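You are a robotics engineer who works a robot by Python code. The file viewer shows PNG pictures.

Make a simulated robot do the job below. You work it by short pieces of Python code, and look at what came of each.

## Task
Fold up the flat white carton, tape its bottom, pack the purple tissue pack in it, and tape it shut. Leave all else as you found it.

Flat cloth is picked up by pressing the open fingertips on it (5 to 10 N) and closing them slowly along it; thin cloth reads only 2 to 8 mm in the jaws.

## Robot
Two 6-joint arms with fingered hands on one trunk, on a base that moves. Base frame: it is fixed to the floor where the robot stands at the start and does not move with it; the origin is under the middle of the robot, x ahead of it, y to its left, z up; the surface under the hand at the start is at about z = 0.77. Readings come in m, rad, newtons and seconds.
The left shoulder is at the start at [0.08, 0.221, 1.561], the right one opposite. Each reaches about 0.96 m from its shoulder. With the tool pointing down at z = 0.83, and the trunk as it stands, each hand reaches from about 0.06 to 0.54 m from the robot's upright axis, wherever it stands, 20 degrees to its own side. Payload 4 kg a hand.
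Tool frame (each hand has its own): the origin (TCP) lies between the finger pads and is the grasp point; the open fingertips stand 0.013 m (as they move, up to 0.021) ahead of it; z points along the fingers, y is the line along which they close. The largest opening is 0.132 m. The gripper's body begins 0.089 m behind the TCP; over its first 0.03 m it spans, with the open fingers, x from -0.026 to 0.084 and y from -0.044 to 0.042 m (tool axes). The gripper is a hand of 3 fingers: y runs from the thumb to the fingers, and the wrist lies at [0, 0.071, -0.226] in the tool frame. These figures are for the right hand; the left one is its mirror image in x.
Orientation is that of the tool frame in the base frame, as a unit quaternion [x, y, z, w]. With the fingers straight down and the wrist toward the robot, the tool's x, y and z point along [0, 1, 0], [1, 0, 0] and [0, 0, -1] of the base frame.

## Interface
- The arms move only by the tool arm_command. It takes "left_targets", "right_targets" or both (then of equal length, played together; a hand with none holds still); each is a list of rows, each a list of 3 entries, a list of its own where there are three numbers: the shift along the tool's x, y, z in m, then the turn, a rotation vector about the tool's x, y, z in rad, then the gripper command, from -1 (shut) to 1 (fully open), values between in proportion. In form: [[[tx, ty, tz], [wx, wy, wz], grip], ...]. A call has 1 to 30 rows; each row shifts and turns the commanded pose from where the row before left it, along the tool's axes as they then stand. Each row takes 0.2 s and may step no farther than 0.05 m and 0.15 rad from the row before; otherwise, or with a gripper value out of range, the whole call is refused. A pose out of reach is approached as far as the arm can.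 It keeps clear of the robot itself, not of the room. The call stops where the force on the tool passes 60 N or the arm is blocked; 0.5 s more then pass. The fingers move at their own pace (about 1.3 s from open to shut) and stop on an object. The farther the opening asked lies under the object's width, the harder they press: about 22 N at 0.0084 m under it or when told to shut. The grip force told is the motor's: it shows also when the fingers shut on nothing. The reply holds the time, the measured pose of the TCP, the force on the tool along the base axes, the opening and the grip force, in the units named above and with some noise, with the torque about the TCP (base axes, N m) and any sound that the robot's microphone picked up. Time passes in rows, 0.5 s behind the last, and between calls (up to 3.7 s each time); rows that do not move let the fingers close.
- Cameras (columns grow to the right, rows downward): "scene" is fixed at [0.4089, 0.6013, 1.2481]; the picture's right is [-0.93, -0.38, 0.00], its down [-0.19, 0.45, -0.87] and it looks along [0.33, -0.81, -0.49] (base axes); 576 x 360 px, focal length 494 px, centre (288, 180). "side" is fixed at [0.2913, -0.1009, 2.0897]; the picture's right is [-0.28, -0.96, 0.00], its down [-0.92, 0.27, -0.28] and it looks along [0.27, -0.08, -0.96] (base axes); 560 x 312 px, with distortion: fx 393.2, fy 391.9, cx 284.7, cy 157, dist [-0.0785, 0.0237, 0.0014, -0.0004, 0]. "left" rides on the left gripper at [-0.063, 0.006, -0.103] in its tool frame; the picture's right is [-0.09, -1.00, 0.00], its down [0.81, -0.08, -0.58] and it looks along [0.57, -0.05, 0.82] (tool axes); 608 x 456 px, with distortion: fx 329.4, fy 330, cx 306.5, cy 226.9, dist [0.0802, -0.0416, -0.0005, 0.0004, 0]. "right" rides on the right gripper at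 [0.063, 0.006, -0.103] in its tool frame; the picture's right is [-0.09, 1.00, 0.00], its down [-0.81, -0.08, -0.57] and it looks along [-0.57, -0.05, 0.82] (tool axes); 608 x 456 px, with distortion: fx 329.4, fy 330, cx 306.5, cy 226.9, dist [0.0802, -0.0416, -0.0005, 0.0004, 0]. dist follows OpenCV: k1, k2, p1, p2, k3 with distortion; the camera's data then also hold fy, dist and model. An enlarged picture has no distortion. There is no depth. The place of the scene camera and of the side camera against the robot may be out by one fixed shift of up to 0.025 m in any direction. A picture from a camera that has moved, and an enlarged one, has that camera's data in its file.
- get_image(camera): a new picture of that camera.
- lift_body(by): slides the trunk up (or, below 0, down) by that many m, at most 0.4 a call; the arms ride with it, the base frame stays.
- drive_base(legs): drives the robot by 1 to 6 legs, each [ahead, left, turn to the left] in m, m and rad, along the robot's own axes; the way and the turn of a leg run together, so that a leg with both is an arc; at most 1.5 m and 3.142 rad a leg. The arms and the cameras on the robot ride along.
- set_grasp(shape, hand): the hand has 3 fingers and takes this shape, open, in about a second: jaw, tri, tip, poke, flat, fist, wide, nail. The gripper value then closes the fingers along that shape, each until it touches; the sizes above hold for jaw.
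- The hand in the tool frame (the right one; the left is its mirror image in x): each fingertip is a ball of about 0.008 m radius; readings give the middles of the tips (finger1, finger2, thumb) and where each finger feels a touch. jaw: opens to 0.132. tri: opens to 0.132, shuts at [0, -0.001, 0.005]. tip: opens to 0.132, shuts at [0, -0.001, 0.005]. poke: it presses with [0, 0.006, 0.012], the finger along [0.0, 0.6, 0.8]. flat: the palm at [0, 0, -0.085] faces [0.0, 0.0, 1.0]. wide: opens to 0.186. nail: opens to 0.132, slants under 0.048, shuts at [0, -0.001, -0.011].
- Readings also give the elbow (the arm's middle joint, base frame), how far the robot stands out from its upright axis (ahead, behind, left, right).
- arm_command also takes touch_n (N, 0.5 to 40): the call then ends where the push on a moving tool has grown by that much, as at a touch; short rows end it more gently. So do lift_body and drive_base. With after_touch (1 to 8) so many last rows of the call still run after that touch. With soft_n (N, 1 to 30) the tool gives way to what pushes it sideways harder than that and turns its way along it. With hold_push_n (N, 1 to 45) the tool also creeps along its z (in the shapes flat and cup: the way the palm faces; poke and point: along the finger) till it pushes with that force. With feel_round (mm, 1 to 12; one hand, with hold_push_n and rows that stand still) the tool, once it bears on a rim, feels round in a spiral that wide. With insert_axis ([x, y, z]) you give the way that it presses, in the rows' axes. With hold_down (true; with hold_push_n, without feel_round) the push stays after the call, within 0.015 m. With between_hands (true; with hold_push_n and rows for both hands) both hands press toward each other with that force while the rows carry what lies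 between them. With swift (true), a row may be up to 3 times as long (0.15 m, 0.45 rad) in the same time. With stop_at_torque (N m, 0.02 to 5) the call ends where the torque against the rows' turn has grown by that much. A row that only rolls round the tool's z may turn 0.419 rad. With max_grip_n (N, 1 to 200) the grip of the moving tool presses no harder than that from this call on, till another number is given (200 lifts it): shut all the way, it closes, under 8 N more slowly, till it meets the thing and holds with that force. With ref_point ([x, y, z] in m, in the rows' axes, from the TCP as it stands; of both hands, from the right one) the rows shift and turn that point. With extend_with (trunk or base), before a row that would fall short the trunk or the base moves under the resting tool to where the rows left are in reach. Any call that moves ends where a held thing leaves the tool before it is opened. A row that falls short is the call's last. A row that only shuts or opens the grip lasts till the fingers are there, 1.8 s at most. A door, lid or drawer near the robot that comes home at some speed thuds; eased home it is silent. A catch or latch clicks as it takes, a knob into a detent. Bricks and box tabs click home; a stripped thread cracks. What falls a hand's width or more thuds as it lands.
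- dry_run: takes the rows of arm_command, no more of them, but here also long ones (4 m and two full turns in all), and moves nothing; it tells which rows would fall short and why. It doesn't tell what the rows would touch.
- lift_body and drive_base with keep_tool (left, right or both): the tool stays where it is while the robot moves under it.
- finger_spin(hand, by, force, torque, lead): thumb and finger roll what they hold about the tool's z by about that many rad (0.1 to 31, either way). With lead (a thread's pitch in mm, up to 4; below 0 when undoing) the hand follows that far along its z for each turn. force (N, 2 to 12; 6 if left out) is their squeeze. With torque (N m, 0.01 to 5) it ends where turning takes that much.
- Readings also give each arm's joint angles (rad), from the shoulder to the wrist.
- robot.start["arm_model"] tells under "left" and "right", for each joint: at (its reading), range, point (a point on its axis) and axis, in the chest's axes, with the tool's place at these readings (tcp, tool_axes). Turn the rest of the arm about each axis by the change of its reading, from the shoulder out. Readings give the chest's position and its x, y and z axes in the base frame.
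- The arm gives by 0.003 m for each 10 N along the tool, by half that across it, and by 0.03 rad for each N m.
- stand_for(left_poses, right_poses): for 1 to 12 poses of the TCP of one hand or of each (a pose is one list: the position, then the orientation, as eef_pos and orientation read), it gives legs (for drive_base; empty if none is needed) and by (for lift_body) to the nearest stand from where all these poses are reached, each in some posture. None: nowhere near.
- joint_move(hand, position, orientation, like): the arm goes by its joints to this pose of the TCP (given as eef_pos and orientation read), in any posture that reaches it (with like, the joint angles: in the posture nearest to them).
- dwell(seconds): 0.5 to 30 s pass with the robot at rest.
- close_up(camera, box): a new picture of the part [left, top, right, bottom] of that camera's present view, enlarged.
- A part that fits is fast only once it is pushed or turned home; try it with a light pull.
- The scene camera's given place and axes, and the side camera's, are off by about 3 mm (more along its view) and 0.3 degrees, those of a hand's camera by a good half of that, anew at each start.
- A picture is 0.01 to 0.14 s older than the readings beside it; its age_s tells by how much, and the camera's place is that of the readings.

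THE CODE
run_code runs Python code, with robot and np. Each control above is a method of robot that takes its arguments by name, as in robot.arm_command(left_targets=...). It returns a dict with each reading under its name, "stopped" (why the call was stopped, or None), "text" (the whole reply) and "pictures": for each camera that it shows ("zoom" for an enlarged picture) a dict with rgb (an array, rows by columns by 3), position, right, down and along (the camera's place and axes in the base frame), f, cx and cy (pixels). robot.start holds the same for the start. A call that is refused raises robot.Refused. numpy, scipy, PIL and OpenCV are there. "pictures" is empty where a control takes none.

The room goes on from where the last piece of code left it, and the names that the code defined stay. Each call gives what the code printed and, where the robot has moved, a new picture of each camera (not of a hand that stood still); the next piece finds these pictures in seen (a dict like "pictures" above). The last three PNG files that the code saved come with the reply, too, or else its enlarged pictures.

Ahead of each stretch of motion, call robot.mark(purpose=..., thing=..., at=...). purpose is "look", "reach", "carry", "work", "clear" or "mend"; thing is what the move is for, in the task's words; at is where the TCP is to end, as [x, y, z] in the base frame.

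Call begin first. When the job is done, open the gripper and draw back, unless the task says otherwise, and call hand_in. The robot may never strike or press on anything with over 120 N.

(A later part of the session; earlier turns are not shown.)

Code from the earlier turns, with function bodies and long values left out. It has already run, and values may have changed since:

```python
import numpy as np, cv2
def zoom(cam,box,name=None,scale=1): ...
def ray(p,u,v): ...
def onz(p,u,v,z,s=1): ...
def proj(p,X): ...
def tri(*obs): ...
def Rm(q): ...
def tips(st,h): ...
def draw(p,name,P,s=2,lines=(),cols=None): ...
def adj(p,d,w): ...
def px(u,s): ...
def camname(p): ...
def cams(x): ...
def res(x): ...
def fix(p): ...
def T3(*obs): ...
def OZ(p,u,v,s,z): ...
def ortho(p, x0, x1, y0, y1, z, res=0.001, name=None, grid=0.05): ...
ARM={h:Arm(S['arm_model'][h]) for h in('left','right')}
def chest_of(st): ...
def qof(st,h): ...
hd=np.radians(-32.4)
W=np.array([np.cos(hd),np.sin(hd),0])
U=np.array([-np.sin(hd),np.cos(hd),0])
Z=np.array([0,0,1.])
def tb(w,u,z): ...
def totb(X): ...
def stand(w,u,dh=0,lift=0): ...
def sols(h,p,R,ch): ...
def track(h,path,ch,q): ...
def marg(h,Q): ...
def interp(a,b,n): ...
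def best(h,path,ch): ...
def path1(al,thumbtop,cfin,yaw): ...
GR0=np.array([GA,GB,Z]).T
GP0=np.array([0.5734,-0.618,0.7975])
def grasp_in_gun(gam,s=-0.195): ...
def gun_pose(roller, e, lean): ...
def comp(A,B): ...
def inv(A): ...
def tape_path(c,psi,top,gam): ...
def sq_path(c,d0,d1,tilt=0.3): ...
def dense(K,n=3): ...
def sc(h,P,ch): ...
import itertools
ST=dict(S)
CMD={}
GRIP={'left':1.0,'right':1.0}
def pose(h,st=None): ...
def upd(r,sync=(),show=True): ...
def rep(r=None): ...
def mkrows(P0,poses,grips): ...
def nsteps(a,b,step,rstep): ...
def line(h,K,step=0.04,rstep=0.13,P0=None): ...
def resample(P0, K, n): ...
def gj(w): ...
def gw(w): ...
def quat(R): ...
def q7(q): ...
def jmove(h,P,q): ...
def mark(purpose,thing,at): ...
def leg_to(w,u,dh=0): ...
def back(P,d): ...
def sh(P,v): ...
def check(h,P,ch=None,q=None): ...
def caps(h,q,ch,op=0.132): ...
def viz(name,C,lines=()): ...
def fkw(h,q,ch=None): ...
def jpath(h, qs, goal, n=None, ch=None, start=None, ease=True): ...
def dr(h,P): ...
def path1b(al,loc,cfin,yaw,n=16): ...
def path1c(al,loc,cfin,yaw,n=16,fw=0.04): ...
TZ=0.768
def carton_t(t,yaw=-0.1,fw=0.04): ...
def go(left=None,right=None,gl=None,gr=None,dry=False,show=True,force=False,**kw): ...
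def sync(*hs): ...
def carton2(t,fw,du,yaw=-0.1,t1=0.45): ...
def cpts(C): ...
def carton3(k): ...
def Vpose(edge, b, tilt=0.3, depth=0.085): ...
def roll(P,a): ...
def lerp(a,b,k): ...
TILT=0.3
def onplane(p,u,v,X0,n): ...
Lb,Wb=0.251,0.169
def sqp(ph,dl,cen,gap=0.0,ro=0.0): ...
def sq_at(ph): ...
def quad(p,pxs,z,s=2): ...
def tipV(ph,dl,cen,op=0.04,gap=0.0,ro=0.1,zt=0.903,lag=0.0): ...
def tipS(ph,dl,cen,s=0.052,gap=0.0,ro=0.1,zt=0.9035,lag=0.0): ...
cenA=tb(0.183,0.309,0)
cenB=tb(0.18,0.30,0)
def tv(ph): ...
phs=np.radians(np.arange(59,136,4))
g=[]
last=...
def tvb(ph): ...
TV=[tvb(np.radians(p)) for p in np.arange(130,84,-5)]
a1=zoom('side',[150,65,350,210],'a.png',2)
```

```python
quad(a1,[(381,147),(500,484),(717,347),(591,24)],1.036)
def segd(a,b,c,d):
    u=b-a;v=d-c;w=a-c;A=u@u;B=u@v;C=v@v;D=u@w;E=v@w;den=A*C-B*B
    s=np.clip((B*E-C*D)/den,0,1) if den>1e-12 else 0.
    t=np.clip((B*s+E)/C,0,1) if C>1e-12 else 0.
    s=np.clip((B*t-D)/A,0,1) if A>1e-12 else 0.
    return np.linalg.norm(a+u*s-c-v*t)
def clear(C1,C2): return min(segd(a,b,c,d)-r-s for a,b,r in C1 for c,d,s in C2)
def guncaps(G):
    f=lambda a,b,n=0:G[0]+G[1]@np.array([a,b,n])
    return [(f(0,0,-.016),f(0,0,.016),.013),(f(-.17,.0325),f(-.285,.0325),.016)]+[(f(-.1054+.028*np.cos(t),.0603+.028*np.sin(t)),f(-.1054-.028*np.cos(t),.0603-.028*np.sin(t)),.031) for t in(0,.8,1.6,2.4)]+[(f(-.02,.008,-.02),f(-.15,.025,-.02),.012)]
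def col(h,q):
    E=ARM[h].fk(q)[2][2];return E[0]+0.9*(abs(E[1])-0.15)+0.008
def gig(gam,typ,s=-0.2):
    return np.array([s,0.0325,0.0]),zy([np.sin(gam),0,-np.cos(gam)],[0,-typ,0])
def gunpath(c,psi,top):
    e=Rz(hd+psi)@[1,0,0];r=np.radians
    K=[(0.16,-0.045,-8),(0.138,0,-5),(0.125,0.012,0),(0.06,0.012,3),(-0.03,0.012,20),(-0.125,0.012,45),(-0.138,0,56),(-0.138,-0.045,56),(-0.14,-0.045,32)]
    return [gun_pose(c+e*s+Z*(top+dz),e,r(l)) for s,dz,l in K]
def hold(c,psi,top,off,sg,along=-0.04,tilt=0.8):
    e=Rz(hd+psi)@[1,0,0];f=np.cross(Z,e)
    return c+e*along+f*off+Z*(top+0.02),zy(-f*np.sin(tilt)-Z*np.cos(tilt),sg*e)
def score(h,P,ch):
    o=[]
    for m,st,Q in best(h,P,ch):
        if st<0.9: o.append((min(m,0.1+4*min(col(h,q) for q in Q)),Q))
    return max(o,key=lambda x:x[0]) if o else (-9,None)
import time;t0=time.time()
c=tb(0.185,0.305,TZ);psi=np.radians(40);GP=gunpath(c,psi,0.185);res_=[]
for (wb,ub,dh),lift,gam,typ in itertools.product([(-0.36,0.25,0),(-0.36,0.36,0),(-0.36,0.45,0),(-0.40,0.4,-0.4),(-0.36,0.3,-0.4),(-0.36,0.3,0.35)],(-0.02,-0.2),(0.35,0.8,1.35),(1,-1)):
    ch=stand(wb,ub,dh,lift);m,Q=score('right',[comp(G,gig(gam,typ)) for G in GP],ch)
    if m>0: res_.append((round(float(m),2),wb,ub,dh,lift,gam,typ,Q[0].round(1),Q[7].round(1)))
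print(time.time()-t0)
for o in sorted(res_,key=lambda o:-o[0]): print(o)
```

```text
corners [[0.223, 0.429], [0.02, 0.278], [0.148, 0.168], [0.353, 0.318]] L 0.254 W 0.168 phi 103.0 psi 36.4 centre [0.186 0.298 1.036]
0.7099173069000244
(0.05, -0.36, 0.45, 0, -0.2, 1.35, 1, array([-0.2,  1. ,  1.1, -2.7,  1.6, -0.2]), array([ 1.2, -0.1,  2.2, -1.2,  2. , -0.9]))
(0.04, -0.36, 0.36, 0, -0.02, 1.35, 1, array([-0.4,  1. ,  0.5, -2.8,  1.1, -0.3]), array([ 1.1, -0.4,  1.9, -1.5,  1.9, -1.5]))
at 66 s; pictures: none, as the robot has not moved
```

```python
t0=time.time();res_=[]
ch0=lambda lift:stand(0,0,0,lift)
for dx,dy,ps,lift,gam,typ in itertools.product((0.47,0.55),(-0.3,-0.15,0.0,0.15),(-90,-60,-30,0,30,60,90,120),(0.0,-0.15,-0.3),(0.2,0.6,1.0,1.35),(1,-1)):
    c=tb(dx,dy,TZ);GP=dense(gunpath(c,np.radians(ps),0.185),2);ch=ch0(lift);G_=gig(gam,typ)
    P=[comp(G,G_) for G in GP]
    if not sols('right',*P[14],ch): continue
    m,Q=score('right',P,ch)
    if m>0.1: res_.append((round(float(m),2),dx,dy,ps,lift,gam,typ,Q[0].round(1),Q[14].round(1)))
print(time.time()-t0,len(res_))
for o in sorted(res_,key=lambda o:(o[3],-o[0])): print(o)
```

```text
1. ,  0.2]), array([-1.1,  0.7,  0.6, -1. , -0.8,  2.2]))
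(0.15, 0.55, -0.3, -90, -0.15, 0.2, 1, array([ 0.8, -0.1,  2.1,  0.1, -0.7, -1.7]), array([-0.9, -0. ,  1.6, -2. , -1.4, -0.9]))
(0.15, 0.55, -0.15, -90, 0.0, 1.0, -1, array([ 0.6,  0.1,  1.8,  1. , -1.8,  1.1]), array([-0.9,  0.6,  0.8, -0.5, -1.4,  2.1]))
(0.13, 0.55, -0.15, -90, -0.15, 0.2, 1, array([ 0.3, -0.3,  2.3,  2.6,  0.8,  2. ]), array([-1.1,  0.3,  1.2,  1.1,  1.6,  2.3]))
(0.13, 0.55, 0.0, -90, -0.15, 0.2, -1, array([ 0.3, -0.3,  2.3,  1.3, -1.1,  0.7]), array([-1.1,  0.5,  1.2, -0.7, -1.1,  1.7]))
(0.12, 0.47, -0.15, -90, 0.0, 0.6, -1, array([ 0.9, -0.2,  2. ,  1.2, -1.8,  0.7]), array([-1.1,  0.2,  1.3, -0.6, -1.3,  2. ]))
(0.11, 0.55, -0.3, -90, -0.15, 0.2, -1, array([ 1. ,  0.2,  1.7,  1.6, -1.7,  0.6]), array([-0.7, -0.1,  2.1, -0.3, -1.1,  1.2]))
(0.11, 0.55, -0.3, -90, -0.15, 0.6, 1, array([ 0.7,  0.1,  2.1, -0. , -1.3, -1.8]), array([-0.9,  0.2,  1.5, -1.9, -1.7, -1.3]))
(0.44, 0.55, 0.0, -60, 0.0, 0.2, -1, array([ 0.3,  0.2,  1.3,  1.5, -1.6,  0.2]), array([-1.2,  0. ,  1.5, -0.5, -0.7,  1.4]))
(0.37, 0.47, 0.0, -60, 0.0, 0.2, -1, array([ 0.4, -0. ,  1.5,  1.5, -1.6,  0.2]), array([-1.4, -0. ,  1.6, -0.6, -0.8,  1.6]))
(0.32, 0.55, 0.0, -60, 0.0, 0.6, -1, array([ 0.3,  0.3,  1.4,  1.2, -1.7,  0.6]), array([-1.3,  0.2,  1.4, -0.5, -1.1,  1.7]))
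(0.3, 0.55, -0.15, -60, 0.0, 0.6, 1, array([ 0.4,  0.1,  1.7,  0.2, -0.8, -2.1]), array([-1.3,  0. ,  1.3, -1.8, -1.7, -0.8]))
(0.27, 0.55, 0.0, -60, -0.15, 0.2, 1, array([ 0.1, -0. ,  2. , -0.1, -0.7, -1.5]), array([-1.3,  0.2,  1.4, -2. , -1.4, -0.8]))
(0.26, 0.55, 0.0, -60, 0.0, 0.2, 1, array([ 0.1, -0.1,  1.7, -0.3, -0.3, -1.2]), array([-1.3,  0.3,  0.7, -2.1, -1.7, -0.4]))
(0.25, 0.47, 0.0, -60, 0.0, 0.6, -1, array([ 0.3,  0.1,  1.7,  1.2, -1.8,  0.7]), array([-1.5,  0.2,  1.5, -0.6, -1.2,  1.8]))
(0.23, 0.55, 0.15, -60, -0.3, 0.6, 1, array([-0.3,  0.5,  2.1, -0.5, -1.7, -1.6]), array([-1.4,  0.9,  0.8, -1.9, -1.7, -1.2]))
(0.22, 0.55, 0.0, -60, -0.15, 0.2, -1, array([ 0.3,  0.2,  1.7,  1.5, -1.6,  0.6]), array([-1.2,  0. ,  1.9, -0.3, -1.1,  1.2]))
(0.22, 0.55, 0.15, -60, -0.15, 0.2, -1, array([-0. ,  0.2,  1.8,  1.4, -1.3,  0.6]), array([-1.3,  0.4,  1.4, -0.4, -1. ,  1.3]))
(0.21, 0.55, -0.3, -60, 0.0, 1.0, 1, array([ 0.6,  0.5,  1.4,  0.1, -1.1, -2.4]), array([-1.2, -0.2,  1.6, -1.7, -1.8, -1.1]))
(0.21, 0.55, 0.0, -60, -0.15, 0.6, 1, array([ 0. ,  0.2,  2.1, -0.2, -1.2, -1.7]), array([-1.4,  0.4,  1.3, -1.9, -1.7, -1.2]))
(0.2, 0.55, 0.15, -60, 0.0, 0.2, -1, array([-0. ,  0.1,  1.4,  1.5, -1.2,  0.2]), array([-1.3,  0.5,  0.9, -0.7, -0.6,  1.7]))
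(0.18, 0.47, 0.0, -60, 0.0, 0.2, 1, array([ 0.1, -0.3,  1.9, -0.3, -0.3, -1.3]), array([-1.5,  0.3,  0.8, -2. , -1.8, -0.4]))
(0.18, 0.55, -0.3, -60, 0.0, 0.6, 1, array([ 0.7,  0.3,  1.4,  0.5, -0.8, -2.5]), array([-1.1, -0.3,  1.6, -1.9, -1.6, -0.8]))
(0.18, 0.55, -0.15, -60, 0.0, 0.2, -1, array([ 0.6,  0.4,  1. ,  1.5, -1.8,  0. ]), array([-1. , -0.3,  1.8, -0.2, -0.6,  1.1]))
(0.18, 0.55, 0.0, -60, -0.15, 0.6, -1, array([ 0.3,  0.4,  1.7,  1.3, -1.8,  1. ]), array([-1.3,  0.3,  1.8, -0.4, -1.5,  1.5]))
(0.17, 0.55, 0.15, -60, -0.15, 0.6, -1, array([-0. ,  0.3,  1.8,  1.2, -1.6,  1.1]), array([-1.3,  0.7,  1.1, -0.5, -1.3,  1.6]))
(0.16, 0.55, -0.15, -60, -0.15, 1.0, 1, array([ 0.3,  0.5,  1.9, -0.1, -1.6, -2.2]), array([-1.3,  0.2,  1.6, -1.8, -1.8, -1.6]))
(0.13, 0.55, -0.15, -60, -0.15, 0.2, 1, array([ 0.5,  0.1,  1.9,  0.4, -0.7, -2. ]), array([-1.2, -0.2,  1.8, -2. , -1.3, -0.8]))
(0.13, 0.55, 0.15, -60, -0.3, 0.2, -1, array([-0. ,  0.3,  2. ,  1.3, -1.4,  1.1]), array([-1.3,  0.5,  1.7, -0.4, -1.4,  1.2]))
(0.12, 0.47, 0.15, -60, 0.0, 0.2, -1, array([-0. , -0.1,  1.6,  1.5, -1.2,  0.2]), array([-1.5,  0.4,  1. , -0.8, -0.7,  1.8]))
(0.12, 0.47, 0.15, -60, -0.15, 0.2, -1, array([-0. , -0.1,  2. ,  1.4, -1.3,  0.7]), array([-1.5,  0.4,  1.5, -0.5, -1.1,  1.5]))
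(0.12, 0.55, 0.15, -60, 0.0, 0.6, -1, array([-0. ,  0.2,  1.5,  1.2, -1.4,  0.7]), array([-1.3,  0.8,  0.5, -0.6, -0.9,  2. ]))
(0.11, 0.55, 0.0, -60, -0.3, 0.6, 1, array([ 0. ,  0.5,  2.2, -0.2, -1.7, -1.8]), array([-1.4,  0.4,  1.6, -1.9, -1.6, -1.6]))
(0.11, 0.55, 0.15, -60, -0.3, 0.2, 1, array([-0.3,  0.3,  2.2,  2.6,  1.2,  1.9]), array([-1.4,  0.6,  1.2,  1.1,  1.4,  2.1]))
(0.11, 0.55, 0.15, -60, -0.3, 0.6, -1, array([-0. ,  0.6,  2. ,  1.2, -1.7,  1.5]), array([-1.3,  0.8,  1.4, -0.5, -1.6,  1.5]))
(0.42, 0.55, 0.15, -30, 0.0, 0.2, 1, array([-0.2,  0.4,  1.1,  0.8, -0.2, -2.4]), array([-1.4,  0.1,  1.1, -2.3, -1.3, -0.2]))
(0.42, 0.55, 0.15, -30, -0.15, 0.2, 1, array([-0.2,  0.4,  1.5,  0.3, -0.6, -1.8]), array([-1.4, -0. ,  1.7, -2.1, -1. , -0.7]))
(0.32, 0.47, 0.15, -30, 0.0, 0.2, -1, array([-0.1,  0.5,  0.8,  1.5, -1.7,  0. ]), array([-1.5, -0.1,  1.7, -0.2, -0.6,  1. ]))
(0.31, 0.55, 0.0, -30, 0.0, 0.6, 1, array([ 0. ,  0.4,  1.3,  0.4, -0.8, -2.4]), array([-1.6, -0.2,  1.5, -1.9, -1.5, -0.7]))
(0.3, 0.55, 0.15, -30, -0.15, 0.6, 1, array([-0.2,  0.5,  1.6,  0.1, -1.1, -1.9]), array([-1.6,  0.1,  1.6, -1.8, -1.3, -1.2]))
(0.29, 0.55, 0.15, -30, -0.15, 0.2, -1, array([-0.1,  0.7,  0.9,  1.5, -1.7,  0.3]), array([-1.2, -0.1,  2. ,  0.1, -1.1,  0.7]))
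(0.28, 0.55, 0.15, -30, 0.0, 0.6, 1, array([-0.2,  0.4,  1.2,  0.1, -0.7, -2. ]), array([-1.6,  0.2,  1. , -1.9, -1.5, -0.7]))
(0.27, 0.55, 0.0, -30, 0.0, 1.0, 1, array([-0.1,  0.5,  1.3,  0.1, -1.1, -2.3]), array([-1.6, -0. ,  1.4, -1.7, -1.7, -1.1]))
(0.24, 0.55, 0.15, -30, -0.3, 0.2, 1, array([-0.2,  0.5,  1.8,  0.2, -1. , -1.7]), array([-1.4,  0. ,  2. , -1.8, -0.9, -1.2]))
(0.23, 0.47, 0.15, -30, -0.15, 0.2, -1, array([-0.1,  0.4,  1.4,  1.5, -1.7,  0.5]), array([-1.5, -0.1,  2.1, -0.1, -1.1,  0.9]))
(0.22, 0.47, 0.15, -30, 0.0, 0.6, -1, array([-0.1,  0.5,  1. ,  1.2, -1.8,  0.4]), array([-1.6,  0. ,  1.6, -0.4, -1.1,  1.4]))
(0.2, 0.47, 0.15, -30, 0.0, 0.2, 1, array([-0.2,  0.1,  1.4,  0.4, -0.3, -2. ]), array([-1.7,  0.1,  1.1, -2.1, -1.5, -0.4]))
(0.2, 0.47, 0.15, -30, -0.15, 0.2, 1, array([-0.2,  0.2,  1.8,  0.2, -0.7, -1.8]), array([-1.7, -0. ,  1.7, -2. , -1.2, -0.8]))
(0.2, 0.55, -0.15, -30, 0.0, 1.0, 1, array([ 0.2,  0.6,  1.2,  0.3, -1.1, -2.6]), array([-1.6, -0.4,  1.8, -1.7, -1.7, -1.1]))
(0.2, 0.55, 0.15, -30, -0.3, 0.2, -1, array([-0.1,  0.8,  1.2,  1.6, -1.7,  0.7]), array([-1.2,  0.1,  2.3,  0.1, -1.5,  0.7]))
(0.17, 0.55, 0.0, -30, -0.15, 1.0, 1, array([-0.1,  0.7,  1.5,  0. , -1.4, -2.3]), array([-1.6, -0. ,  1.9, -1.8, -1.6, -1.6]))
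(0.17, 0.55, 0.15, -30, -0.3, 0.6, 1, array([-0.2,  0.7,  1.7,  0.1, -1.4, -1.9]), array([-1.6,  0.2,  1.9, -1.7, -1.2, -1.6]))
(0.15, 0.55, 0.0, -30, -0.15, 1.35, 1, array([-0.1,  0.8,  1.3, -0.2, -1.6, -2.4]), array([-1.6,  0.2,  1.7, -1.8, -1.9, -1.8]))
(0.13, 0.55, 0.15, -30, -0.15, 0.6, -1, array([-0.1,  0.8,  0.9,  1.3, -1.8,  0.6]), array([-1.4,  0.1,  2. , -0.2, -1.4,  1.1]))
(0.12, 0.47, 0.15, -30, 0.0, 0.6, 1, array([-0.3,  0.2,  1.6,  0. , -0.8, -1.9]), array([-1.7,  0.2,  1. , -1.9, -1.6, -0.8]))
(0.12, 0.47, 0.15, -30, -0.15, 0.6, 1, array([-0.3,  0.3,  1.9,  0. , -1.2, -1.9]), array([-1.7,  0.1,  1.6, -1.9, -1.5, -1.2]))
(0.1, 0.47, 0.15, -30, -0.15, 0.6, -1, array([-0.1,  0.6,  1.4,  1.3, -1.9,  0.8]), array([-1.6,  0.1,  2. , -0.3, -1.5,  1.3]))
(0.17, 0.55, -0.3, 0, -0.3, 0.2, 1, array([ 0.4,  1.1,  0.7, -1.9,  1.4,  0.2]), array([ 1.2, -0.1,  2.2, -0.8,  1.8, -0.2]))
(0.14, 0.55, 0.15, 0, -0.15, 1.0, 1, array([-0.4,  1.1,  0.7,  0.2, -1. , -2.6]), array([-1.6, -0.3,  2.2, -1.6, -1.2, -1.5]))
(0.12, 0.47, 0.15, 0, -0.15, 0.2, 1, array([-0.3,  0.5,  1.3, -2.2,  0.8,  0.6]), array([-1.4, -0.6,  2.1, -2.5, -0.7, -0. ]))
(0.12, 0.55, 0.15, 0, -0.15, 0.6, 1, array([-0.3,  0.9,  0.8,  0.6, -0.9, -2.6]), array([-1.4, -0.5,  2.2, -1.9, -0.7, -0.8]))
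(0.11, 0.55, -0.15, 30, -0.3, 0.6, 1, array([ 0. ,  1.3,  0.6, -2.1,  1.5,  0. ]), array([ 1. ,  0.1,  2.1, -0.9,  1.9, -0.2]))
(0.11, 0.55, 0.0, 60, -0.15, 1.35, 1, array([-0.5,  1.2,  0.6, -2.7,  1.4, -0.4]), array([ 0.7, -0.1,  2. , -1.3,  1.9, -1. ]))
at 66 s; pictures: none, as the robot has not moved
```

```python
t0=time.time();res_=[]
def gunpath(c,psi,top):
    e=Rz(hd+psi)@[1,0,0];r=np.radians
    K=[(0.15,-0.045,-2),(0.138,0,0),(0.125,0.012,2),(0.06,0.012,5),(-0.03,0.012,20),(-0.125,0.012,42),(-0.138,0,52),(-0.138,-0.055,52),(-0.14,-0.055,32)]
    return [gun_pose(c+e*s+Z*(top+dz),e,r(l)) for s,dz,l in K]
def score2(h,P,chs):
    o=[]
    for q in sols(h,*P[0],chs[0]):
        Q=[];ok=True
        for p,ch in zip(P,chs):
            q1,e=ARM[h].ik(ch[1].T@(p[0]-ch[0]),ch[1].T@p[1],q,it=12,lim=False)
            if e>2e-3 or np.abs(q1-q).max()>0.9: ok=False;break
            q=q1;Q.append(q)
        if ok:
            Q=np.array(Q);o.append((min(marg(h,Q).min(),0.1+4*min(col(h,q) for q in Q)),Q))
    return max(o,key=lambda x:x[0]) if o else (-9,None)
for dx,dy,ps,(l0,l1),gam,typ in itertools.product((0.50,0.56),(-0.2,-0.1,0.0,0.1),(20,40,60,80),((-0.1,-0.1),(-0.2,-0.2),(-0.25,-0.05),(-0.12,0.0),(-0.3,-0.15)),(0.3,0.7,1.05,1.35),(1,-1)):
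    c=tb(dx,dy,TZ);GP=dense(gunpath(c,np.radians(ps),0.185),2);G_=gig(gam,typ);P=[comp(G,G_) for G in GP]
    chs=[ch0(l0+(l1-l0)*np.clip((i-6)/3,0,1)) for i in range(len(P))]
    m,Q=score2('right',P,chs)
    if m>0.12: res_.append((round(float(m),2),dx,dy,ps,l0,l1,gam,typ,Q[0].round(1),Q[14].round(1)))
print(time.time()-t0,len(res_))
for o in sorted(res_,key=lambda o:(-o[0]))[:45]: print(o)
```

```text
72.0760543346405 16
(0.2, 0.56, 0.0, 40, -0.1, -0.1, 1.05, 1, array([-0.3,  1. ,  0.7, -2.5,  1.2, -0.3]), array([ 0.7, -0.3,  2.1, -1.4,  1.8, -1.1]))
(0.19, 0.5, 0.1, 60, -0.2, -0.2, 1.05, 1, array([-0.6,  1.1,  0.8, -2.5,  1.4, -0.2]), array([ 0.5, -0.1,  2.2, -1.3,  1.8, -0.7]))
(0.19, 0.56, 0.0, 40, -0.25, -0.05, 1.05, 1, array([-0.3,  1.2,  0.8, -2.5,  1.5, -0.1]), array([ 0.7, -0.3,  1.9, -1.5,  1.8, -1.2]))
(0.18, 0.5, 0.1, 40, -0.3, -0.15, 0.3, 1, array([-0.3,  1.1,  0.7, -1.9,  1.3,  0.2]), array([ 0.3, -0.3,  1.9, -1.2,  1.8, -0.7]))
(0.18, 0.56, 0.0, 40, -0.12, 0.0, 1.05, 1, array([-0.3,  1. ,  0.7, -2.5,  1.3, -0.2]), array([ 0.7, -0.3,  1.8, -1.5,  1.8, -1.4]))
(0.15, 0.5, 0.1, 60, -0.3, -0.15, 1.05, 1, array([-0.6,  1.3,  0.8, -2.5,  1.5, -0.1]), array([ 0.5, -0.2,  2.1, -1.4,  1.9, -0.9]))
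(0.14, 0.5, 0.1, 60, -0.1, -0.1, 1.35, 1, array([-0.7,  0.9,  0.9, -2.7,  1.3, -0.3]), array([ 0.5, -0.3,  2.1, -1.5,  1.7, -1.2]))
(0.14, 0.56, 0.0, 60, -0.2, -0.2, 1.35, 1, array([-0.5,  1. ,  1. , -2.6,  1.5, -0.4]), array([ 0.7,  0. ,  2.1, -1.4,  1.8, -0.9]))
(0.14, 0.56, 0.1, 20, -0.25, -0.05, 0.3, 1, array([-0.2,  1. ,  0.7, -2. ,  1. ,  0.2]), array([ 0. , -0.4,  1.7, -1.1,  1.4, -1.2]))
(0.13, 0.5, 0.1, 60, -0.12, 0.0, 1.35, 1, array([-0.7,  1. ,  0.9, -2.7,  1.3, -0.3]), array([ 0.5, -0.3,  1.8, -1.5,  1.8, -1.5]))
(0.13, 0.56, 0.0, 40, -0.3, -0.15, 1.05, 1, array([-0.3,  1.2,  0.8, -2.5,  1.5, -0. ]), array([ 0.7, -0.3,  2.2, -1.4,  1.8, -0.9]))
(0.12, 0.5, 0.1, 60, -0.1, -0.1, 1.05, 1, array([-0.6,  1.1,  0.6, -2.4,  1.2, -0.4]), array([ 0.5, -0.2,  1.9, -1.4,  1.9, -1. ]))
(0.12, 0.5, 0.1, 60, -0.25, -0.05, 1.35, 1, array([-0.7,  1.1,  1. , -2.7,  1.5, -0.2]), array([ 0.5, -0.3,  2. , -1.5,  1.7, -1.4]))
(0.12, 0.56, 0.0, 20, -0.25, -0.05, 0.3, 1, array([-0.1,  1. ,  0.9, -1.9,  1.2,  0.2]), array([ 0.5, -0.4,  1.7, -1.2,  1.8, -1. ]))
(0.12, 0.56, 0.0, 60, -0.1, -0.1, 1.35, 1, array([-0.5,  0.9,  0.9, -2.6,  1.4, -0.5]), array([ 0.7, -0.1,  1.9, -1.4,  1.9, -1.2]))
(0.12, 0.56, 0.1, 80, -0.2, -0.2, 1.35, 1, array([-0.7,  1.2,  0.6, -2.6,  1.4, -0.6]), array([ 0.4,  0.3,  1.7, -1.4,  1.9, -1. ]))
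at 66 s; pictures: none, as the robot has not moved
```

```python
HZ=TZ+0.184   # hinge height while the carton stands on its lower flaps
def tip_pose(X,d,tilt,yy):
    # closed fingertips with their middle at X, leaning along d by tilt; yy = where the fingers' side faces
    z=d*np.sin(tilt)-Z*np.cos(tilt);R=zy(z,yy);return X-z*0.005,R
def fold_path(c,d,half,hz,yy,ths,r=0.066,t0=0.7,t1=0.25,lat=None,pad=0.014):
    # d: horizontal direction in which the flap falls; hinge at c-d*half
    P=[]
    for th in ths:
        a=np.radians(th);u=d*np.sin(a)+Z*np.cos(a);n=-d*np.cos(a)+Z*np.sin(a)
        X=np.r_[c[:2],hz]-d*half+u*r+n*pad+(0 if lat is None else lat);k=np.clip(th/100,0,1)
        P.append(tip_pose(X,d,t0+(t1-t0)*k,yy))
    return P
def yawv(a): return Rz(hd+np.radians(a))@[1,0,0]
cP=tb(0.195,0.285,TZ);psi=np.radians(59);e=yawv(59);f=yawv(149)
ths=np.arange(-15,112,15)
for wb,ub,lift in[(-0.365,0.27,-0.18),(-0.35,0.27,-0.15),(-0.35,0.24,-0.18),(-0.35,0.2,-0.15)]:
    ch=stand(wb,ub,0,lift);print(wb,ub,lift)
    def sb(h,P,sg):
        o=[(min(marg(h,Q).min(),0.1+4*min(col(h,q) for q in Q)),Q) for m,st,Q in best(h,P,ch) if st<0.9 and Q[0][4]*sg>0]
        return (round(float(o[0][0]),2),o[0][1][0][3:].round(1).tolist()) if o else None
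    print(' L short',[(a,sb('left',fold_path(cP,-e,0.125,HZ,yawv(a),ths),1)) for a in(59,90,120,149)])
    print(' R short',[(a,sb('right',fold_path(cP,e,0.125,HZ,yawv(a),ths),-1)) for a in(-150,-121,-90,-60)])
    print(' R long',[(a,sb('right',fold_path(cP,f,0.0845,HZ,yawv(a),ths[:-1],t0=0.5),-1)) for a in(-150,-121,-90)])
    print(' L hold',sb('left',[hold(cP,psi,0.185,o,1) for o in(0.12,0.06,0)],1))
    for gam in(1.2,1.35):
        print(' gun',gam,sb('right',[comp((GP0,GR0),gig(gam,1))],-1),[sb('right',[comp(G,gig(gam,1)) for G in dense(gunpath(cP,psi,0.185),2)],s) for s in(-1,1)])
```

```text
-0.365 0.27 -0.18
 L short [(59, (-0.23, [-1.9, 2.2, -1.8])), (90, (0.11, [-1.8, 1.9, -1.1])), (120, (0.31, [-2.0, 1.7, -0.6])), (149, (0.16, [-2.2, 1.6, -0.2]))]
 R short [(-150, (-0.01, [0.9, -1.1, 2.8])), (-121, (0.34, [1.3, -1.4, 2.2])), (-90, (0.2, [1.4, -1.8, 1.7])), (-60, (-0.1, [1.4, -2.1, 1.3]))]
 R long [(-150, (-0.09, [0.6, -1.6, 3.0])), (-121, (0.29, [0.8, -1.7, 2.6])), (-90, (0.14, [1.0, -1.8, 2.1]))]
 L hold (0.25, [-2.2, 1.6, -2.0])
 gun 1.2 (0.22, [1.2, -1.8, -0.2]) [(0.04, [0.6, -1.5, 2.8]), (0.13, [-2.5, 1.5, -0.4])]
 gun 1.35 (0.21, [1.3, -1.8, -0.4]) [(0.1, [0.5, -1.5, 2.8]), (0.19, [-2.7, 1.5, -0.4])]
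-0.35 0.27 -0.15
 L short [(59, (-0.23, [-1.9, 2.2, -1.8])), (90, (0.11, [-1.8, 1.9, -1.1])), (120, (0.32, [-2.0, 1.7, -0.6])), (149, (0.16, [-2.2, 1.6, -0.3]))]
 R short [(-150, (0.01, [0.9, -1.0, 2.7])), (-121, (0.36, [1.3, -1.4, 2.1])), (-90, (0.21, [1.4, -1.8, 1.6])), (-60, (-0.09, [1.3, -2.1, 1.2]))]
 R long [(-150, (-0.08, [0.6, -1.6, 3.0])), (-121, (0.32, [0.8, -1.7, 2.5])), (-90, (0.16, [1.0, -1.8, 2.1]))]
 L hold (0.29, [-2.2, 1.5, -2.1])
 gun 1.2 (0.24, [1.1, -1.8, -0.3]) [(0.07, [0.6, -1.5, 2.8]), (0.09, [-2.5, 1.5, -0.3])]
 gun 1.35 (0.21, [1.2, -1.8, -0.5]) [(0.12, [0.5, -1.5, 2.8]), (0.16, [-2.7, 1.5, -0.4])]
-0.35 0.24 -0.18
 L short [(59, (-0.29, [-1.8, 2.3, -1.7])), (90, (0.05, [-1.8, 2.0, -1.1])), (120, (0.25, [-2.0, 1.8, -0.6])), (149, (0.19, [-2.2, 1.7, -0.2]))]
 R short [(-150, (-0.09, [0.8, -1.0, 2.9])), (-121, (0.29, [1.2, -1.3, 2.2])), (-90, (0.27, [1.4, -1.7, 1.7])), (-60, (-0.04, [1.3, -2.0, 1.3]))]
 R long [(-150, (-0.15, [0.5, -1.6, 3.0])), (-121, (0.27, [0.8, -1.7, 2.6])), (-90, (0.17, [1.0, -1.8, 2.2]))]
 L hold (0.21, [-2.1, 1.7, -2.1])
 gun 1.2 (0.21, [1.2, -1.8, -0.1]) [(0.0, [0.6, -1.4, 2.8]), (0.17, [-2.6, 1.4, -0.3])]
 gun 1.35 (0.2, [1.3, -1.8, -0.3]) [(0.06, [0.5, -1.4, 2.8]), (0.17, [-2.7, 1.4, -0.3])]
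-0.35 0.2 -0.15
 L short [(59, None), (90, (0.02, [-1.8, 2.0, -1.2])), (120, (0.23, [-2.0, 1.8, -0.7])), (149, (0.24, [-2.2, 1.7, -0.4]))]
 R short [(-150, (-0.16, [0.7, -0.8, 2.9])), (-121, (0.35, [1.2, -1.2, 2.1])), (-90, (0.39, [1.3, -1.6, 1.6])), (-60, (0.08, [1.3, -1.9, 1.3]))]
 R long [(-150, (-0.17, [0.5, -1.5, 3.0])), (-121, (0.28, [0.8, -1.6, 2.6])), (-90, (0.27, [1.0, -1.7, 2.1]))]
 L hold (0.25, [-2.1, 1.8, -2.3])
 gun 1.2 (0.29, [1.2, -1.7, -0.2]) [(0.04, [0.6, -1.2, 2.7]), (0.09, [-2.5, 1.2, -0.4])]
 gun 1.35 (0.28, [1.3, -1.7, -0.4]) [(0.08, [0.4, -1.3, 2.8]), (0.16, [-2.7, 1.3, -0.4])]
at 66 s; pictures: none, as the robot has not moved
```

```python
ch=stand(-0.355,0.27,0,-0.17)
A=fold_path(cP,f,0.0845,HZ,yawv(-121),[90],t0=0.5)[0]
for gam in(1.35,):
  for typ in(1,-1):
    pk=comp((GP0,GR0),gig(gam,typ));tp=comp(gunpath(cP,psi,0.185)[0],gig(gam,typ))
    print('typ',typ,'pick',sols('right',*pk,ch),'tape',sols('right',*tp,ch))
    P=[pk]+interp(pk,sh(pk,Z*0.15),3)+interp(sh(pk,Z*0.15),sh(tp,Z*0.1),12)
    for q in sols('right',*pk,ch):
        Q=track('right',P,ch,q);print(' pick->tape',None if Q is None else Q[::3].round(1).tolist())
    P=[A]+interp(A,sh(pk,Z*0.15),15)+[pk]
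    for q in sols('right',*A,ch):
        Q=track('right',P,ch,q);print(' flap->pick',None if Q is None else Q[::4].round(1).tolist())
for ub,dh in[(0.27,0),(0.15,0),(0.05,0),(0.2,-0.4)]:
    ch=stand(-0.40,ub,dh,-0.25);print(ub,dh,[sols('right',*comp((GP0,GR0),gig(1.35,t)),ch) for t in(1,-1)])
```

```text
typ 1 pick [array([ 1.0503,  0.2955,  0.777 ,  1.2395, -1.7994, -0.4219]), array([ 1.05  ,  0.296 ,  0.7762, -1.902 ,  1.799 ,  2.7195])] tape [array([-0.5074,  0.9942,  1.01  ,  0.4734, -1.4874,  2.7914]), array([-0.5075,  0.9946,  1.0092, -2.6683,  1.487 , -0.3503])]
 pick->tape [[1.1, 0.3, 0.8, 1.2, -1.8, -0.4], [1.0, 0.1, 1.5, 1.4, -1.9, 0.1], [0.6, -0.1, 2.1, 1.2, -1.6, 1.0], [0.0, 0.2, 2.2, 0.7, -1.6, 1.9], [-0.3, 0.6, 1.8, 0.5, -1.8, 2.5], [-0.5, 1.1, 1.0, 0.5, -1.6, 2.9]]
 pick->tape [[1.0, 0.3, 0.8, -1.9, 1.8, 2.7], [1.0, 0.1, 1.5, -1.7, 1.9, 3.3], [0.6, -0.1, 2.1, -2.0, 1.6, 4.1], [0.0, 0.2, 2.2, -2.5, 1.6, 5.1], [-0.3, 0.6, 1.8, -2.7, 1.8, 5.7], [-0.5, 1.1, 1.0, -2.7, 1.6, 6.0]]
 flap->pick [[-0.3, 0.5, 1.6, 0.6, -1.6, 2.6], [-0.0, 0.2, 2.0, 0.7, -1.6, 2.1], [0.3, -0.1, 2.1, 0.9, -1.6, 1.4], [0.8, -0.1, 1.9, 1.3, -1.7, 0.6], [1.1, 0.3, 0.8, 1.2, -1.8, -0.4]]
 flap->pick [[-0.3, 0.5, 1.6, -2.5, 1.6, -0.5], [-0.0, 0.2, 2.0, -2.5, 1.6, -1.0], [0.3, -0.1, 2.1, -2.2, 1.6, -1.7], [0.8, -0.1, 1.9, -1.9, 1.7, -2.5], [1.0, 0.3, 0.8, -1.9, 1.8, -3.6]]
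typ -1 pick [array([ 0.8882, -0.1056,  1.2782,  2.1067, -0.4051,  2.3603]), array([ 0.8884, -0.1055,  1.2781, -1.0354,  0.4051, -0.7808])] tape []
 pick->tape None
 pick->tape None
 flap->pick [[-0.3, 0.5, 1.6, 0.6, -1.6, 2.6], [0.1, 0.1, 1.9, 0.9, -1.3, 2.8], [0.5, -0.1, 2.0, 1.1, -1.0, 2.9], [0.8, -0.2, 1.9, 1.2, -0.7, 3.1], [0.9, -0.1, 1.3, 2.1, -0.4, 2.4]]
 flap->pick [[-0.3, 0.5, 1.6, -2.5, 1.6, -0.5], [0.1, 0.1, 1.9, -2.3, 1.3, -0.3], [0.5, -0.1, 2.0, -2.0, 1.0, -0.3], [0.8, -0.2, 1.9, -1.9, 0.7, -0.1], [0.9, -0.1, 1.3, -1.0, 0.4, -0.8]]
0.27 0 [[array([ 0.9632,  0.2394,  1.1186,  1.3398, -1.7999, -0.1171]), array([ 0.963 ,  0.2397,  1.1182, -1.8018,  1.7996,  3.0245])], [array([ 0.7813, -0.1102,  1.5335,  1.4513, -0.2423,  3.0769]), array([ 0.7814, -0.1101,  1.5336, -1.6912,  0.2423, -0.0638])]]
0.15 0 [[array([ 0.7718, -0.0274,  1.4479,  1.3889, -1.6282, -0.0166]), array([ 0.7715, -0.0271,  1.4477, -1.7527,  1.6279,  3.1251])], [array([ 0.4463, -0.2923,  1.6951, -1.5206, -0.0897, -0.1799]), array([ 0.4461, -0.2923,  1.6949,  1.6187,  0.0898,  2.9639])]]
0.05 0 [[array([ 0.5297, -0.1891,  1.6083,  1.4232, -1.3919,  0.0213]), array([ 0.5295, -0.1889,  1.6082, -1.7185,  1.3917, -3.1201])], [array([ 0.0509, -0.3563,  1.7431, -1.552 , -0.4786, -0.0762]), array([ 0.0504, -0.3561,  1.7427,  1.5892,  0.4791,  3.066 ])]]
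0.2 -0.4 [[array([ 0.2851,  0.2463,  1.107 ,  1.4056, -1.5329, -0.0673]), array([ 0.2849,  0.2467,  1.1067, -1.736 ,  1.5327,  3.0743])], [array([ 0.0247, -0.0298,  1.4493, -1.3758, -0.1127, -0.3206]), array([ 0.0246, -0.0298,  1.4491,  1.7638,  0.1128,  2.823 ])]]
at 66 s; pictures: none, as the robot has not moved
```

```python
ch=stand(-0.355,0.27,0,-0.17)
def sb(h,P,sg,ch):
    o=[(min(marg(h,Q).min(),0.1+4*min(col(h,q) for q in Q)),Q) for m,st,Q in best(h,P,ch) if st<0.9 and Q[0][4]*sg>0]
    return (round(float(o[0][0]),2),o[0][1][0][3:].round(1).tolist(),o[0][1][-1][3:].round(1).tolist()) if o else None
for a in(149,130,110,90): print('R short',a,sb('right',fold_path(cP,e,0.125,HZ,yawv(a),ths,t0=0.5,t1=0.2),-1,ch))
for a in(149,135,120): print('L short',a,sb('left',fold_path(cP,-e,0.125,HZ,yawv(a),ths,t0=0.5,t1=0.2),1,ch))
for tl in(0,0.2,0.4): print('straddle',tl,sb('left',[tip_pose(cP-e*0.03+Z*z,-e,tl,f) for z in(0.29,0.25,0.19)],1,ch))
for a in(-31,-50,-70): print('H1c',a,sb('left',[tip_pose(cP-e*0.03+f*o+Z*0.195,yawv(a),0.72,yawv(a+180)) for o in(0,0.055)],1,ch))
# turning push from the present stand
ch=chest_of(ST);sync()
Pv=tb(0.186,0.298,0)+yawv(36.4)*0.055
def pushp(a,gap=0):
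    X=Pv-yawv(a)*0.152+yawv(a+90)*(0.0865+0.008+gap);X[2]=0.895;k=(a-36.4)/23
    d=yawv(-76+14*k);return tip_pose(X,d,np.pi/2-0.3,Rz(-np.pi/2)@d)
K=[sh(CMD['left'],U*0.04+W*-0.005),sh(pushp(36.4,0.05),yawv(36)*0.06),pushp(36.4,0.02),pushp(36.4,0.0),pushp(44),pushp(52),pushp(59)]
print([totb(k[0]).round(3) for k in K]);check('left',line('left',K));print(dr('left',K))
```

```text
R short 149 (0.15, [-0.1, -1.5, -2.3], [-0.5, -1.6, -2.2])
R short 130 (0.18, [-0.3, -1.7, -2.0], [-0.6, -1.8, -1.9])
R short 110 (-0.0, [-0.4, -1.9, -1.8], [-0.6, -2.0, -1.7])
R short 90 (-0.22, [-0.4, -2.1, -1.6], [-0.6, -2.2, -1.4])
L short 149 (0.11, [-2.4, 1.6, -0.3], [-2.8, 1.4, -0.2])
L short 135 (0.27, [-2.3, 1.7, -0.4], [-2.6, 1.5, -0.5])
L short 120 (0.28, [-2.1, 1.7, -0.7], [-2.4, 1.6, -0.7])
straddle 0 (-0.22, [-3.1, 1.7, -0.1], [-3.1, 1.4, -0.1])
straddle 0.2 (-0.0, [-2.9, 1.7, 0.0], [-2.9, 1.4, -0.1])
straddle 0.4 (0.21, [-2.7, 1.7, 0.1], [-2.7, 1.4, -0.0])
H1c -31 (-0.02, [-2.9, 0.5, -0.2], [-2.8, 0.5, -0.3])
H1c -50 (0.42, [-2.2, 0.8, -0.9], [-2.1, 0.9, -1.0])
H1c -70 (0.57, [-1.9, 1.2, -1.2], [-1.8, 1.3, -1.2])
[array([0.19 , 0.463, 0.903]), array([0.07 , 0.397, 0.896]), array([0.039, 0.337, 0.896]), array([0.051, 0.321, 0.896]), array([0.054, 0.298, 0.896]), array([0.06 , 0.273, 0.896]), array([0.069, 0.253, 0.896])]
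left margins [1.3  0.87 0.52 0.54 0.69 2.46] maxstep 0.2 end [ 0.08 -0.28  2.04 -2.32  0.61  0.55]
every row is in reach
at 66 s; pictures: scene, side
```

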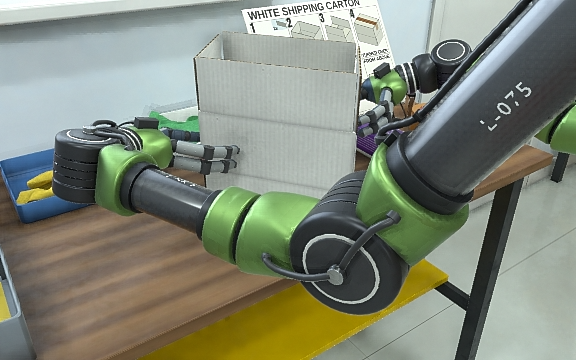

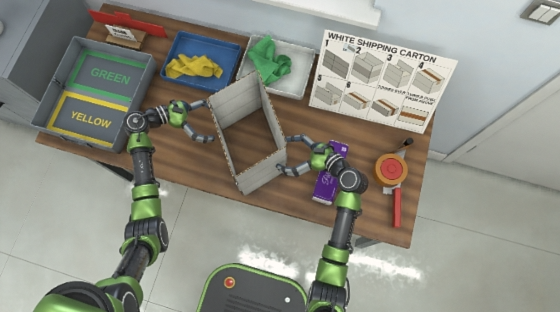

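```python
DISP=W*0.09+U*0.10+Z*0.085
preRS=fold_path(cP,e,0.125,HZ,yawv(138),[-15],t0=0.5,t1=0.2)[0]
parkR=sh(preRS,-DISP-e*0.035+Z*0.035);print(totb(parkR[0]))
PLp=line('left',K[:3],step=0.03,rstep=0.1);n1=len(PLp)
PLp+=line('left',K[3:6],step=0.008,P0=K[2])
KR=[sh(CMD['right'],-U*0.06+Z*0.01),parkR];PRp=resample(CMD['right'],KR,len(PLp))
print(len(PLp),n1);check('right',PRp)
mark('work','flat white carton',PLp[-1][0])
r=go(left=PLp,right=PRp,gl=[GRIP['left']]+[-1]*(len(PLp)-1),gr=[GRIP['right']]*2+[-1]*(len(PLp)-2))
a1=zoom('side',[150,65,350,210],'a.png',2)
```

```text
[0.0056 0.0196 0.9665]
20 10
right margins [1.76 1.1  0.06 1.74 0.3  0.14] maxstep 0.09 end [-0.09 -0.05  2.5  -0.15 -1.7  -2.24]
t 71.6 stopped: None
   | left joints allow a turn about the tool's z of: [2.443, -1.92]
   | right joints allow a turn about the tool's z of: [0.349, -0.698]
  left tb [0.0604 0.2725 0.8966] err [ 0.1 -0.9  0.1] rot [0.013 0.001 0.001] F [ 0.1 -0.  -0.1] M [-0.   -0.01  0.04] w 0.0002 g 21.8 q [ 0.19 -0.26  2.04 -2.16  0.76  0.38]
  right tb [0.0044 0.0217 0.9656] err [-1.2  2.2 -0.9] rot [ 0.006 -0.007 -0.008] F [-0.2 -0.6 -0.9] M [-0.   -0.01 -0.02] w 0.0002 g 22.8 q [-0.11 -0.06  2.51 -0.17 -1.69 -2.22]
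at 72 s; pictures: scene, right, left, side, a.png
```

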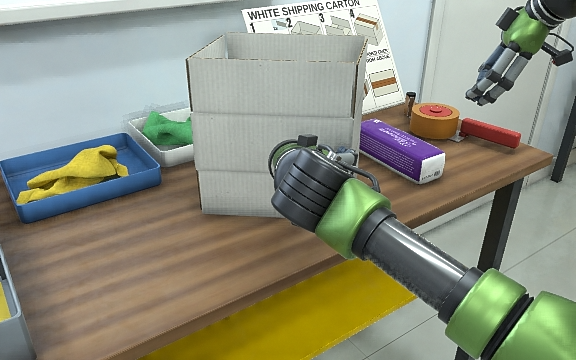

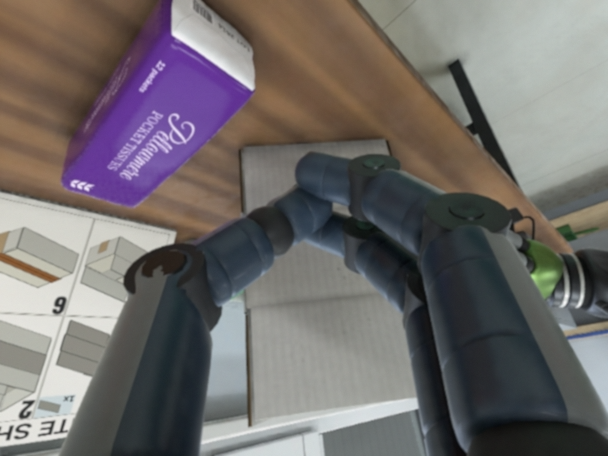

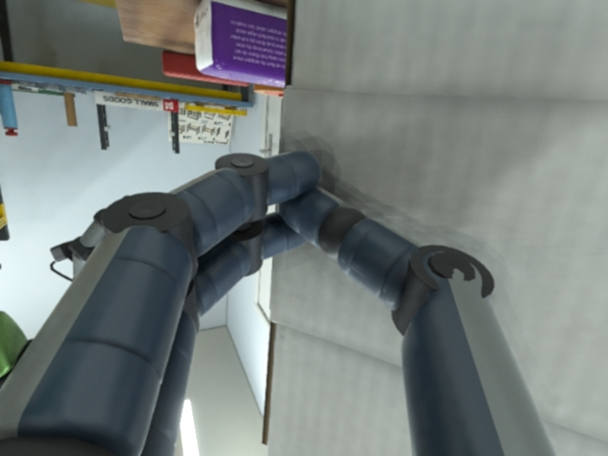

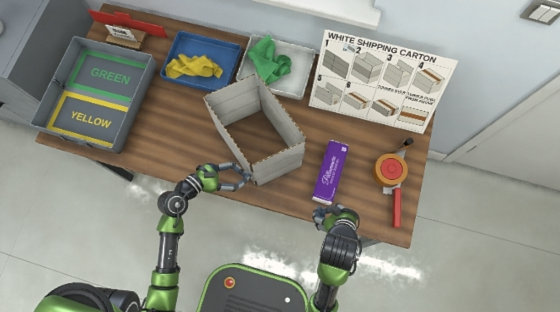

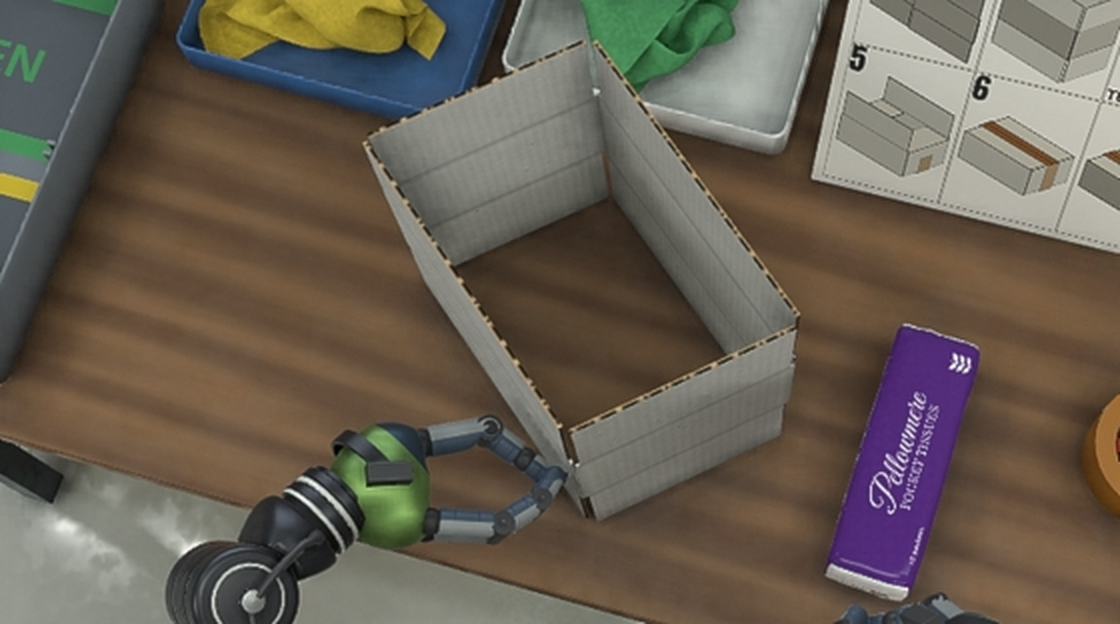

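```python
quad(a1,[(365,141),(567,434),(799,320),(591,40)],1.036)
for u,v in[(597,519),(781,435),(608,197),(456,265)]: print(totb(OZ(a1,u,v,2,TZ)))
a2=zoom('scene',[160,20,400,240],'b.png',2)
```

```text
corners [[0.224, 0.441], [0.064, 0.246], [0.181, 0.121], [0.341, 0.315]] L 0.253 W 0.171 phi 82.4 psi 50.5 centre [0.202 0.281 1.036]
[0.0656 0.2442 0.768 ]
[0.1739 0.1199 0.768 ]
[0.3363 0.3171 0.768 ]
[0.2419 0.4223 0.768 ]
at 72 s; pictures: b.png
```

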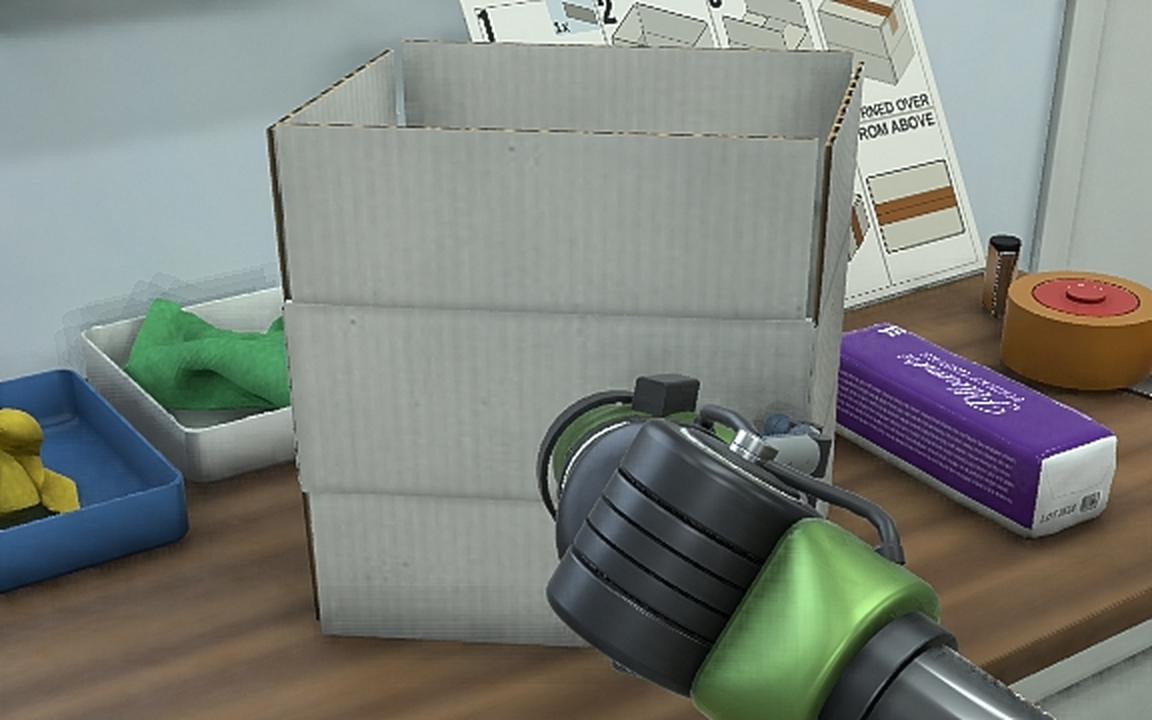

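```python
t0=time.time()
for ps,cc in((47,(0.202,0.281)),(57,(0.208,0.266))):
    c=tb(*cc,TZ);out=[]
    for wb,ub,dh,lift,gam in itertools.product((-0.33,-0.36,-0.39),(0.2,0.26,0.32),(0,-0.15),(-0.1,-0.17),(1.15,1.35)):
        ch=stand(wb,ub,dh,lift);P=[comp(G,gig(gam,1)) for G in dense(gunpath(c,np.radians(ps),0.185),2)]
        a=sb('right',P,-1,ch)
        if a and a[0]>0.03:
            pk=sb('right',[comp((GP0,GR0),gig(gam,1))],-1,ch);out.append((a[0],wb,ub,dh,lift,gam,pk and pk[0],a[1],a[2]))
    print(ps)
    for o in sorted(out,key=lambda o:-o[0])[:10]: print('  ',o)
print(time.time()-t0)
```

```text
47
   (0.15, -0.39, 0.32, 0, -0.1, 1.35, None, [0.5, -1.3, 2.7], [1.3, -1.6, 2.3])
   (0.14, -0.36, 0.32, -0.15, -0.1, 1.35, None, [0.5, -1.2, 2.7], [1.2, -1.6, 2.3])
   (0.11, -0.36, 0.32, 0, -0.1, 1.35, None, [0.4, -1.4, 2.8], [1.3, -1.7, 2.3])
   (0.1, -0.33, 0.32, -0.15, -0.1, 1.35, None, [0.4, -1.3, 2.8], [1.3, -1.6, 2.3])
   (0.08, -0.39, 0.32, 0, -0.1, 1.15, None, [0.7, -1.2, 2.7], [1.4, -1.7, 2.4])
   (0.07, -0.33, 0.32, 0, -0.1, 1.35, None, [0.4, -1.4, 2.9], [1.3, -1.7, 2.3])
   (0.06, -0.36, 0.32, -0.15, -0.17, 1.35, None, [0.4, -1.4, 2.8], [1.3, -1.7, 2.6])
   (0.06, -0.39, 0.32, 0, -0.17, 1.35, None, [0.4, -1.4, 2.8], [1.3, -1.7, 2.6])
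   (0.05, -0.33, 0.26, -0.15, -0.1, 1.35, None, [0.4, -1.2, 2.8], [1.2, -1.5, 2.4])
   (0.05, -0.33, 0.32, -0.15, -0.1, 1.15, None, [0.6, -1.3, 2.8], [1.4, -1.8, 2.4])
57
   (0.2, -0.33, 0.26, -0.15, -0.1, 1.35, None, [0.5, -1.3, 2.7], [1.3, -1.7, 2.3])
   (0.18, -0.36, 0.26, 0, -0.1, 1.35, None, [0.5, -1.3, 2.7], [1.3, -1.7, 2.3])
   (0.17, -0.36, 0.32, -0.15, -0.17, 1.35, None, [0.5, -1.4, 2.7], [1.4, -1.8, 2.5])
   (0.15, -0.39, 0.26, 0, -0.17, 1.35, 0.28, [0.5, -1.3, 2.7], [1.3, -1.7, 2.5])
   (0.15, -0.39, 0.32, 0, -0.17, 1.35, None, [0.5, -1.5, 2.7], [1.4, -1.8, 2.5])
   (0.14, -0.36, 0.26, -0.15, -0.17, 1.35, 0.3, [0.5, -1.3, 2.7], [1.3, -1.7, 2.5])
   (0.14, -0.36, 0.32, -0.15, -0.1, 1.35, None, [0.5, -1.3, 2.6], [1.3, -1.8, 2.3])
   (0.12, -0.33, 0.26, 0, -0.1, 1.35, None, [0.5, -1.4, 2.8], [1.3, -1.7, 2.3])
   (0.12, -0.33, 0.32, -0.15, -0.17, 1.35, -0.0, [0.5, -1.5, 2.7], [1.4, -1.9, 2.5])
   (0.11, -0.33, 0.2, 0, -0.1, 1.35, 0.17, [0.4, -1.3, 2.8], [1.2, -1.6, 2.3])
8.461326360702515
at 72 s; pictures: none, as the robot has not moved
```

```python
sync();L0=CMD['left']
Pq=[sh(L0,yawv(-38)*d) for d in(0.007,0.014,0.021,0.027,0.031)]
Pq=[(p,Rz(0.02*i)@R) for i,(p,R) in enumerate(Pq)]
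preLS=fold_path(tb(0.208,0.266,TZ),-yawv(57),0.125,HZ,yawv(130),[-15],t0=0.5,t1=0.2)[0]
parkL=(tb(0.13,0.43,0.99),preLS[1])
K=[sh(Pq[-1],-yawv(-45)*0.035+Z*0.005),parkL]
PLp=Pq+line('left',K,step=0.03,rstep=0.12,P0=Pq[-1]);check('left',PLp)
mark('work','flat white carton',Pq[-1][0])
r=go(left=PLp)
a1=zoom('side',[150,65,350,210],'a.png',2)
```

```text
left margins [1.49 0.86 0.5  0.5  0.07 2.43] maxstep 0.14 end [ 0.35  0.59  1.58 -2.1   1.94 -0.47]
t 76.2 stopped: None
   | left joints allow a turn about the tool's z of: [0.175, -1.047]
  left tb [0.1282 0.4304 0.9885] err [-1.8  0.4 -1.5] rot [-0.008  0.002 -0.001] F [-0.3 -0.3 -0.2] M [0.05 0.02 0.01] w 0.0002 g 21.8 q [ 0.35  0.58  1.6  -2.09  1.95 -0.46]
  right tb [0.0042 0.0222 0.9656] err [-0.2  0.5  0. ] rot [0. 0. 0.] F [ 0.2 -0.5  1.1] M [-0.01  0.   -0.02] w 0.0002 g 22.1 q [-0.11 -0.07  2.52 -0.17 -1.7  -2.22]
at 76 s; pictures: scene, left, side, a.png
```

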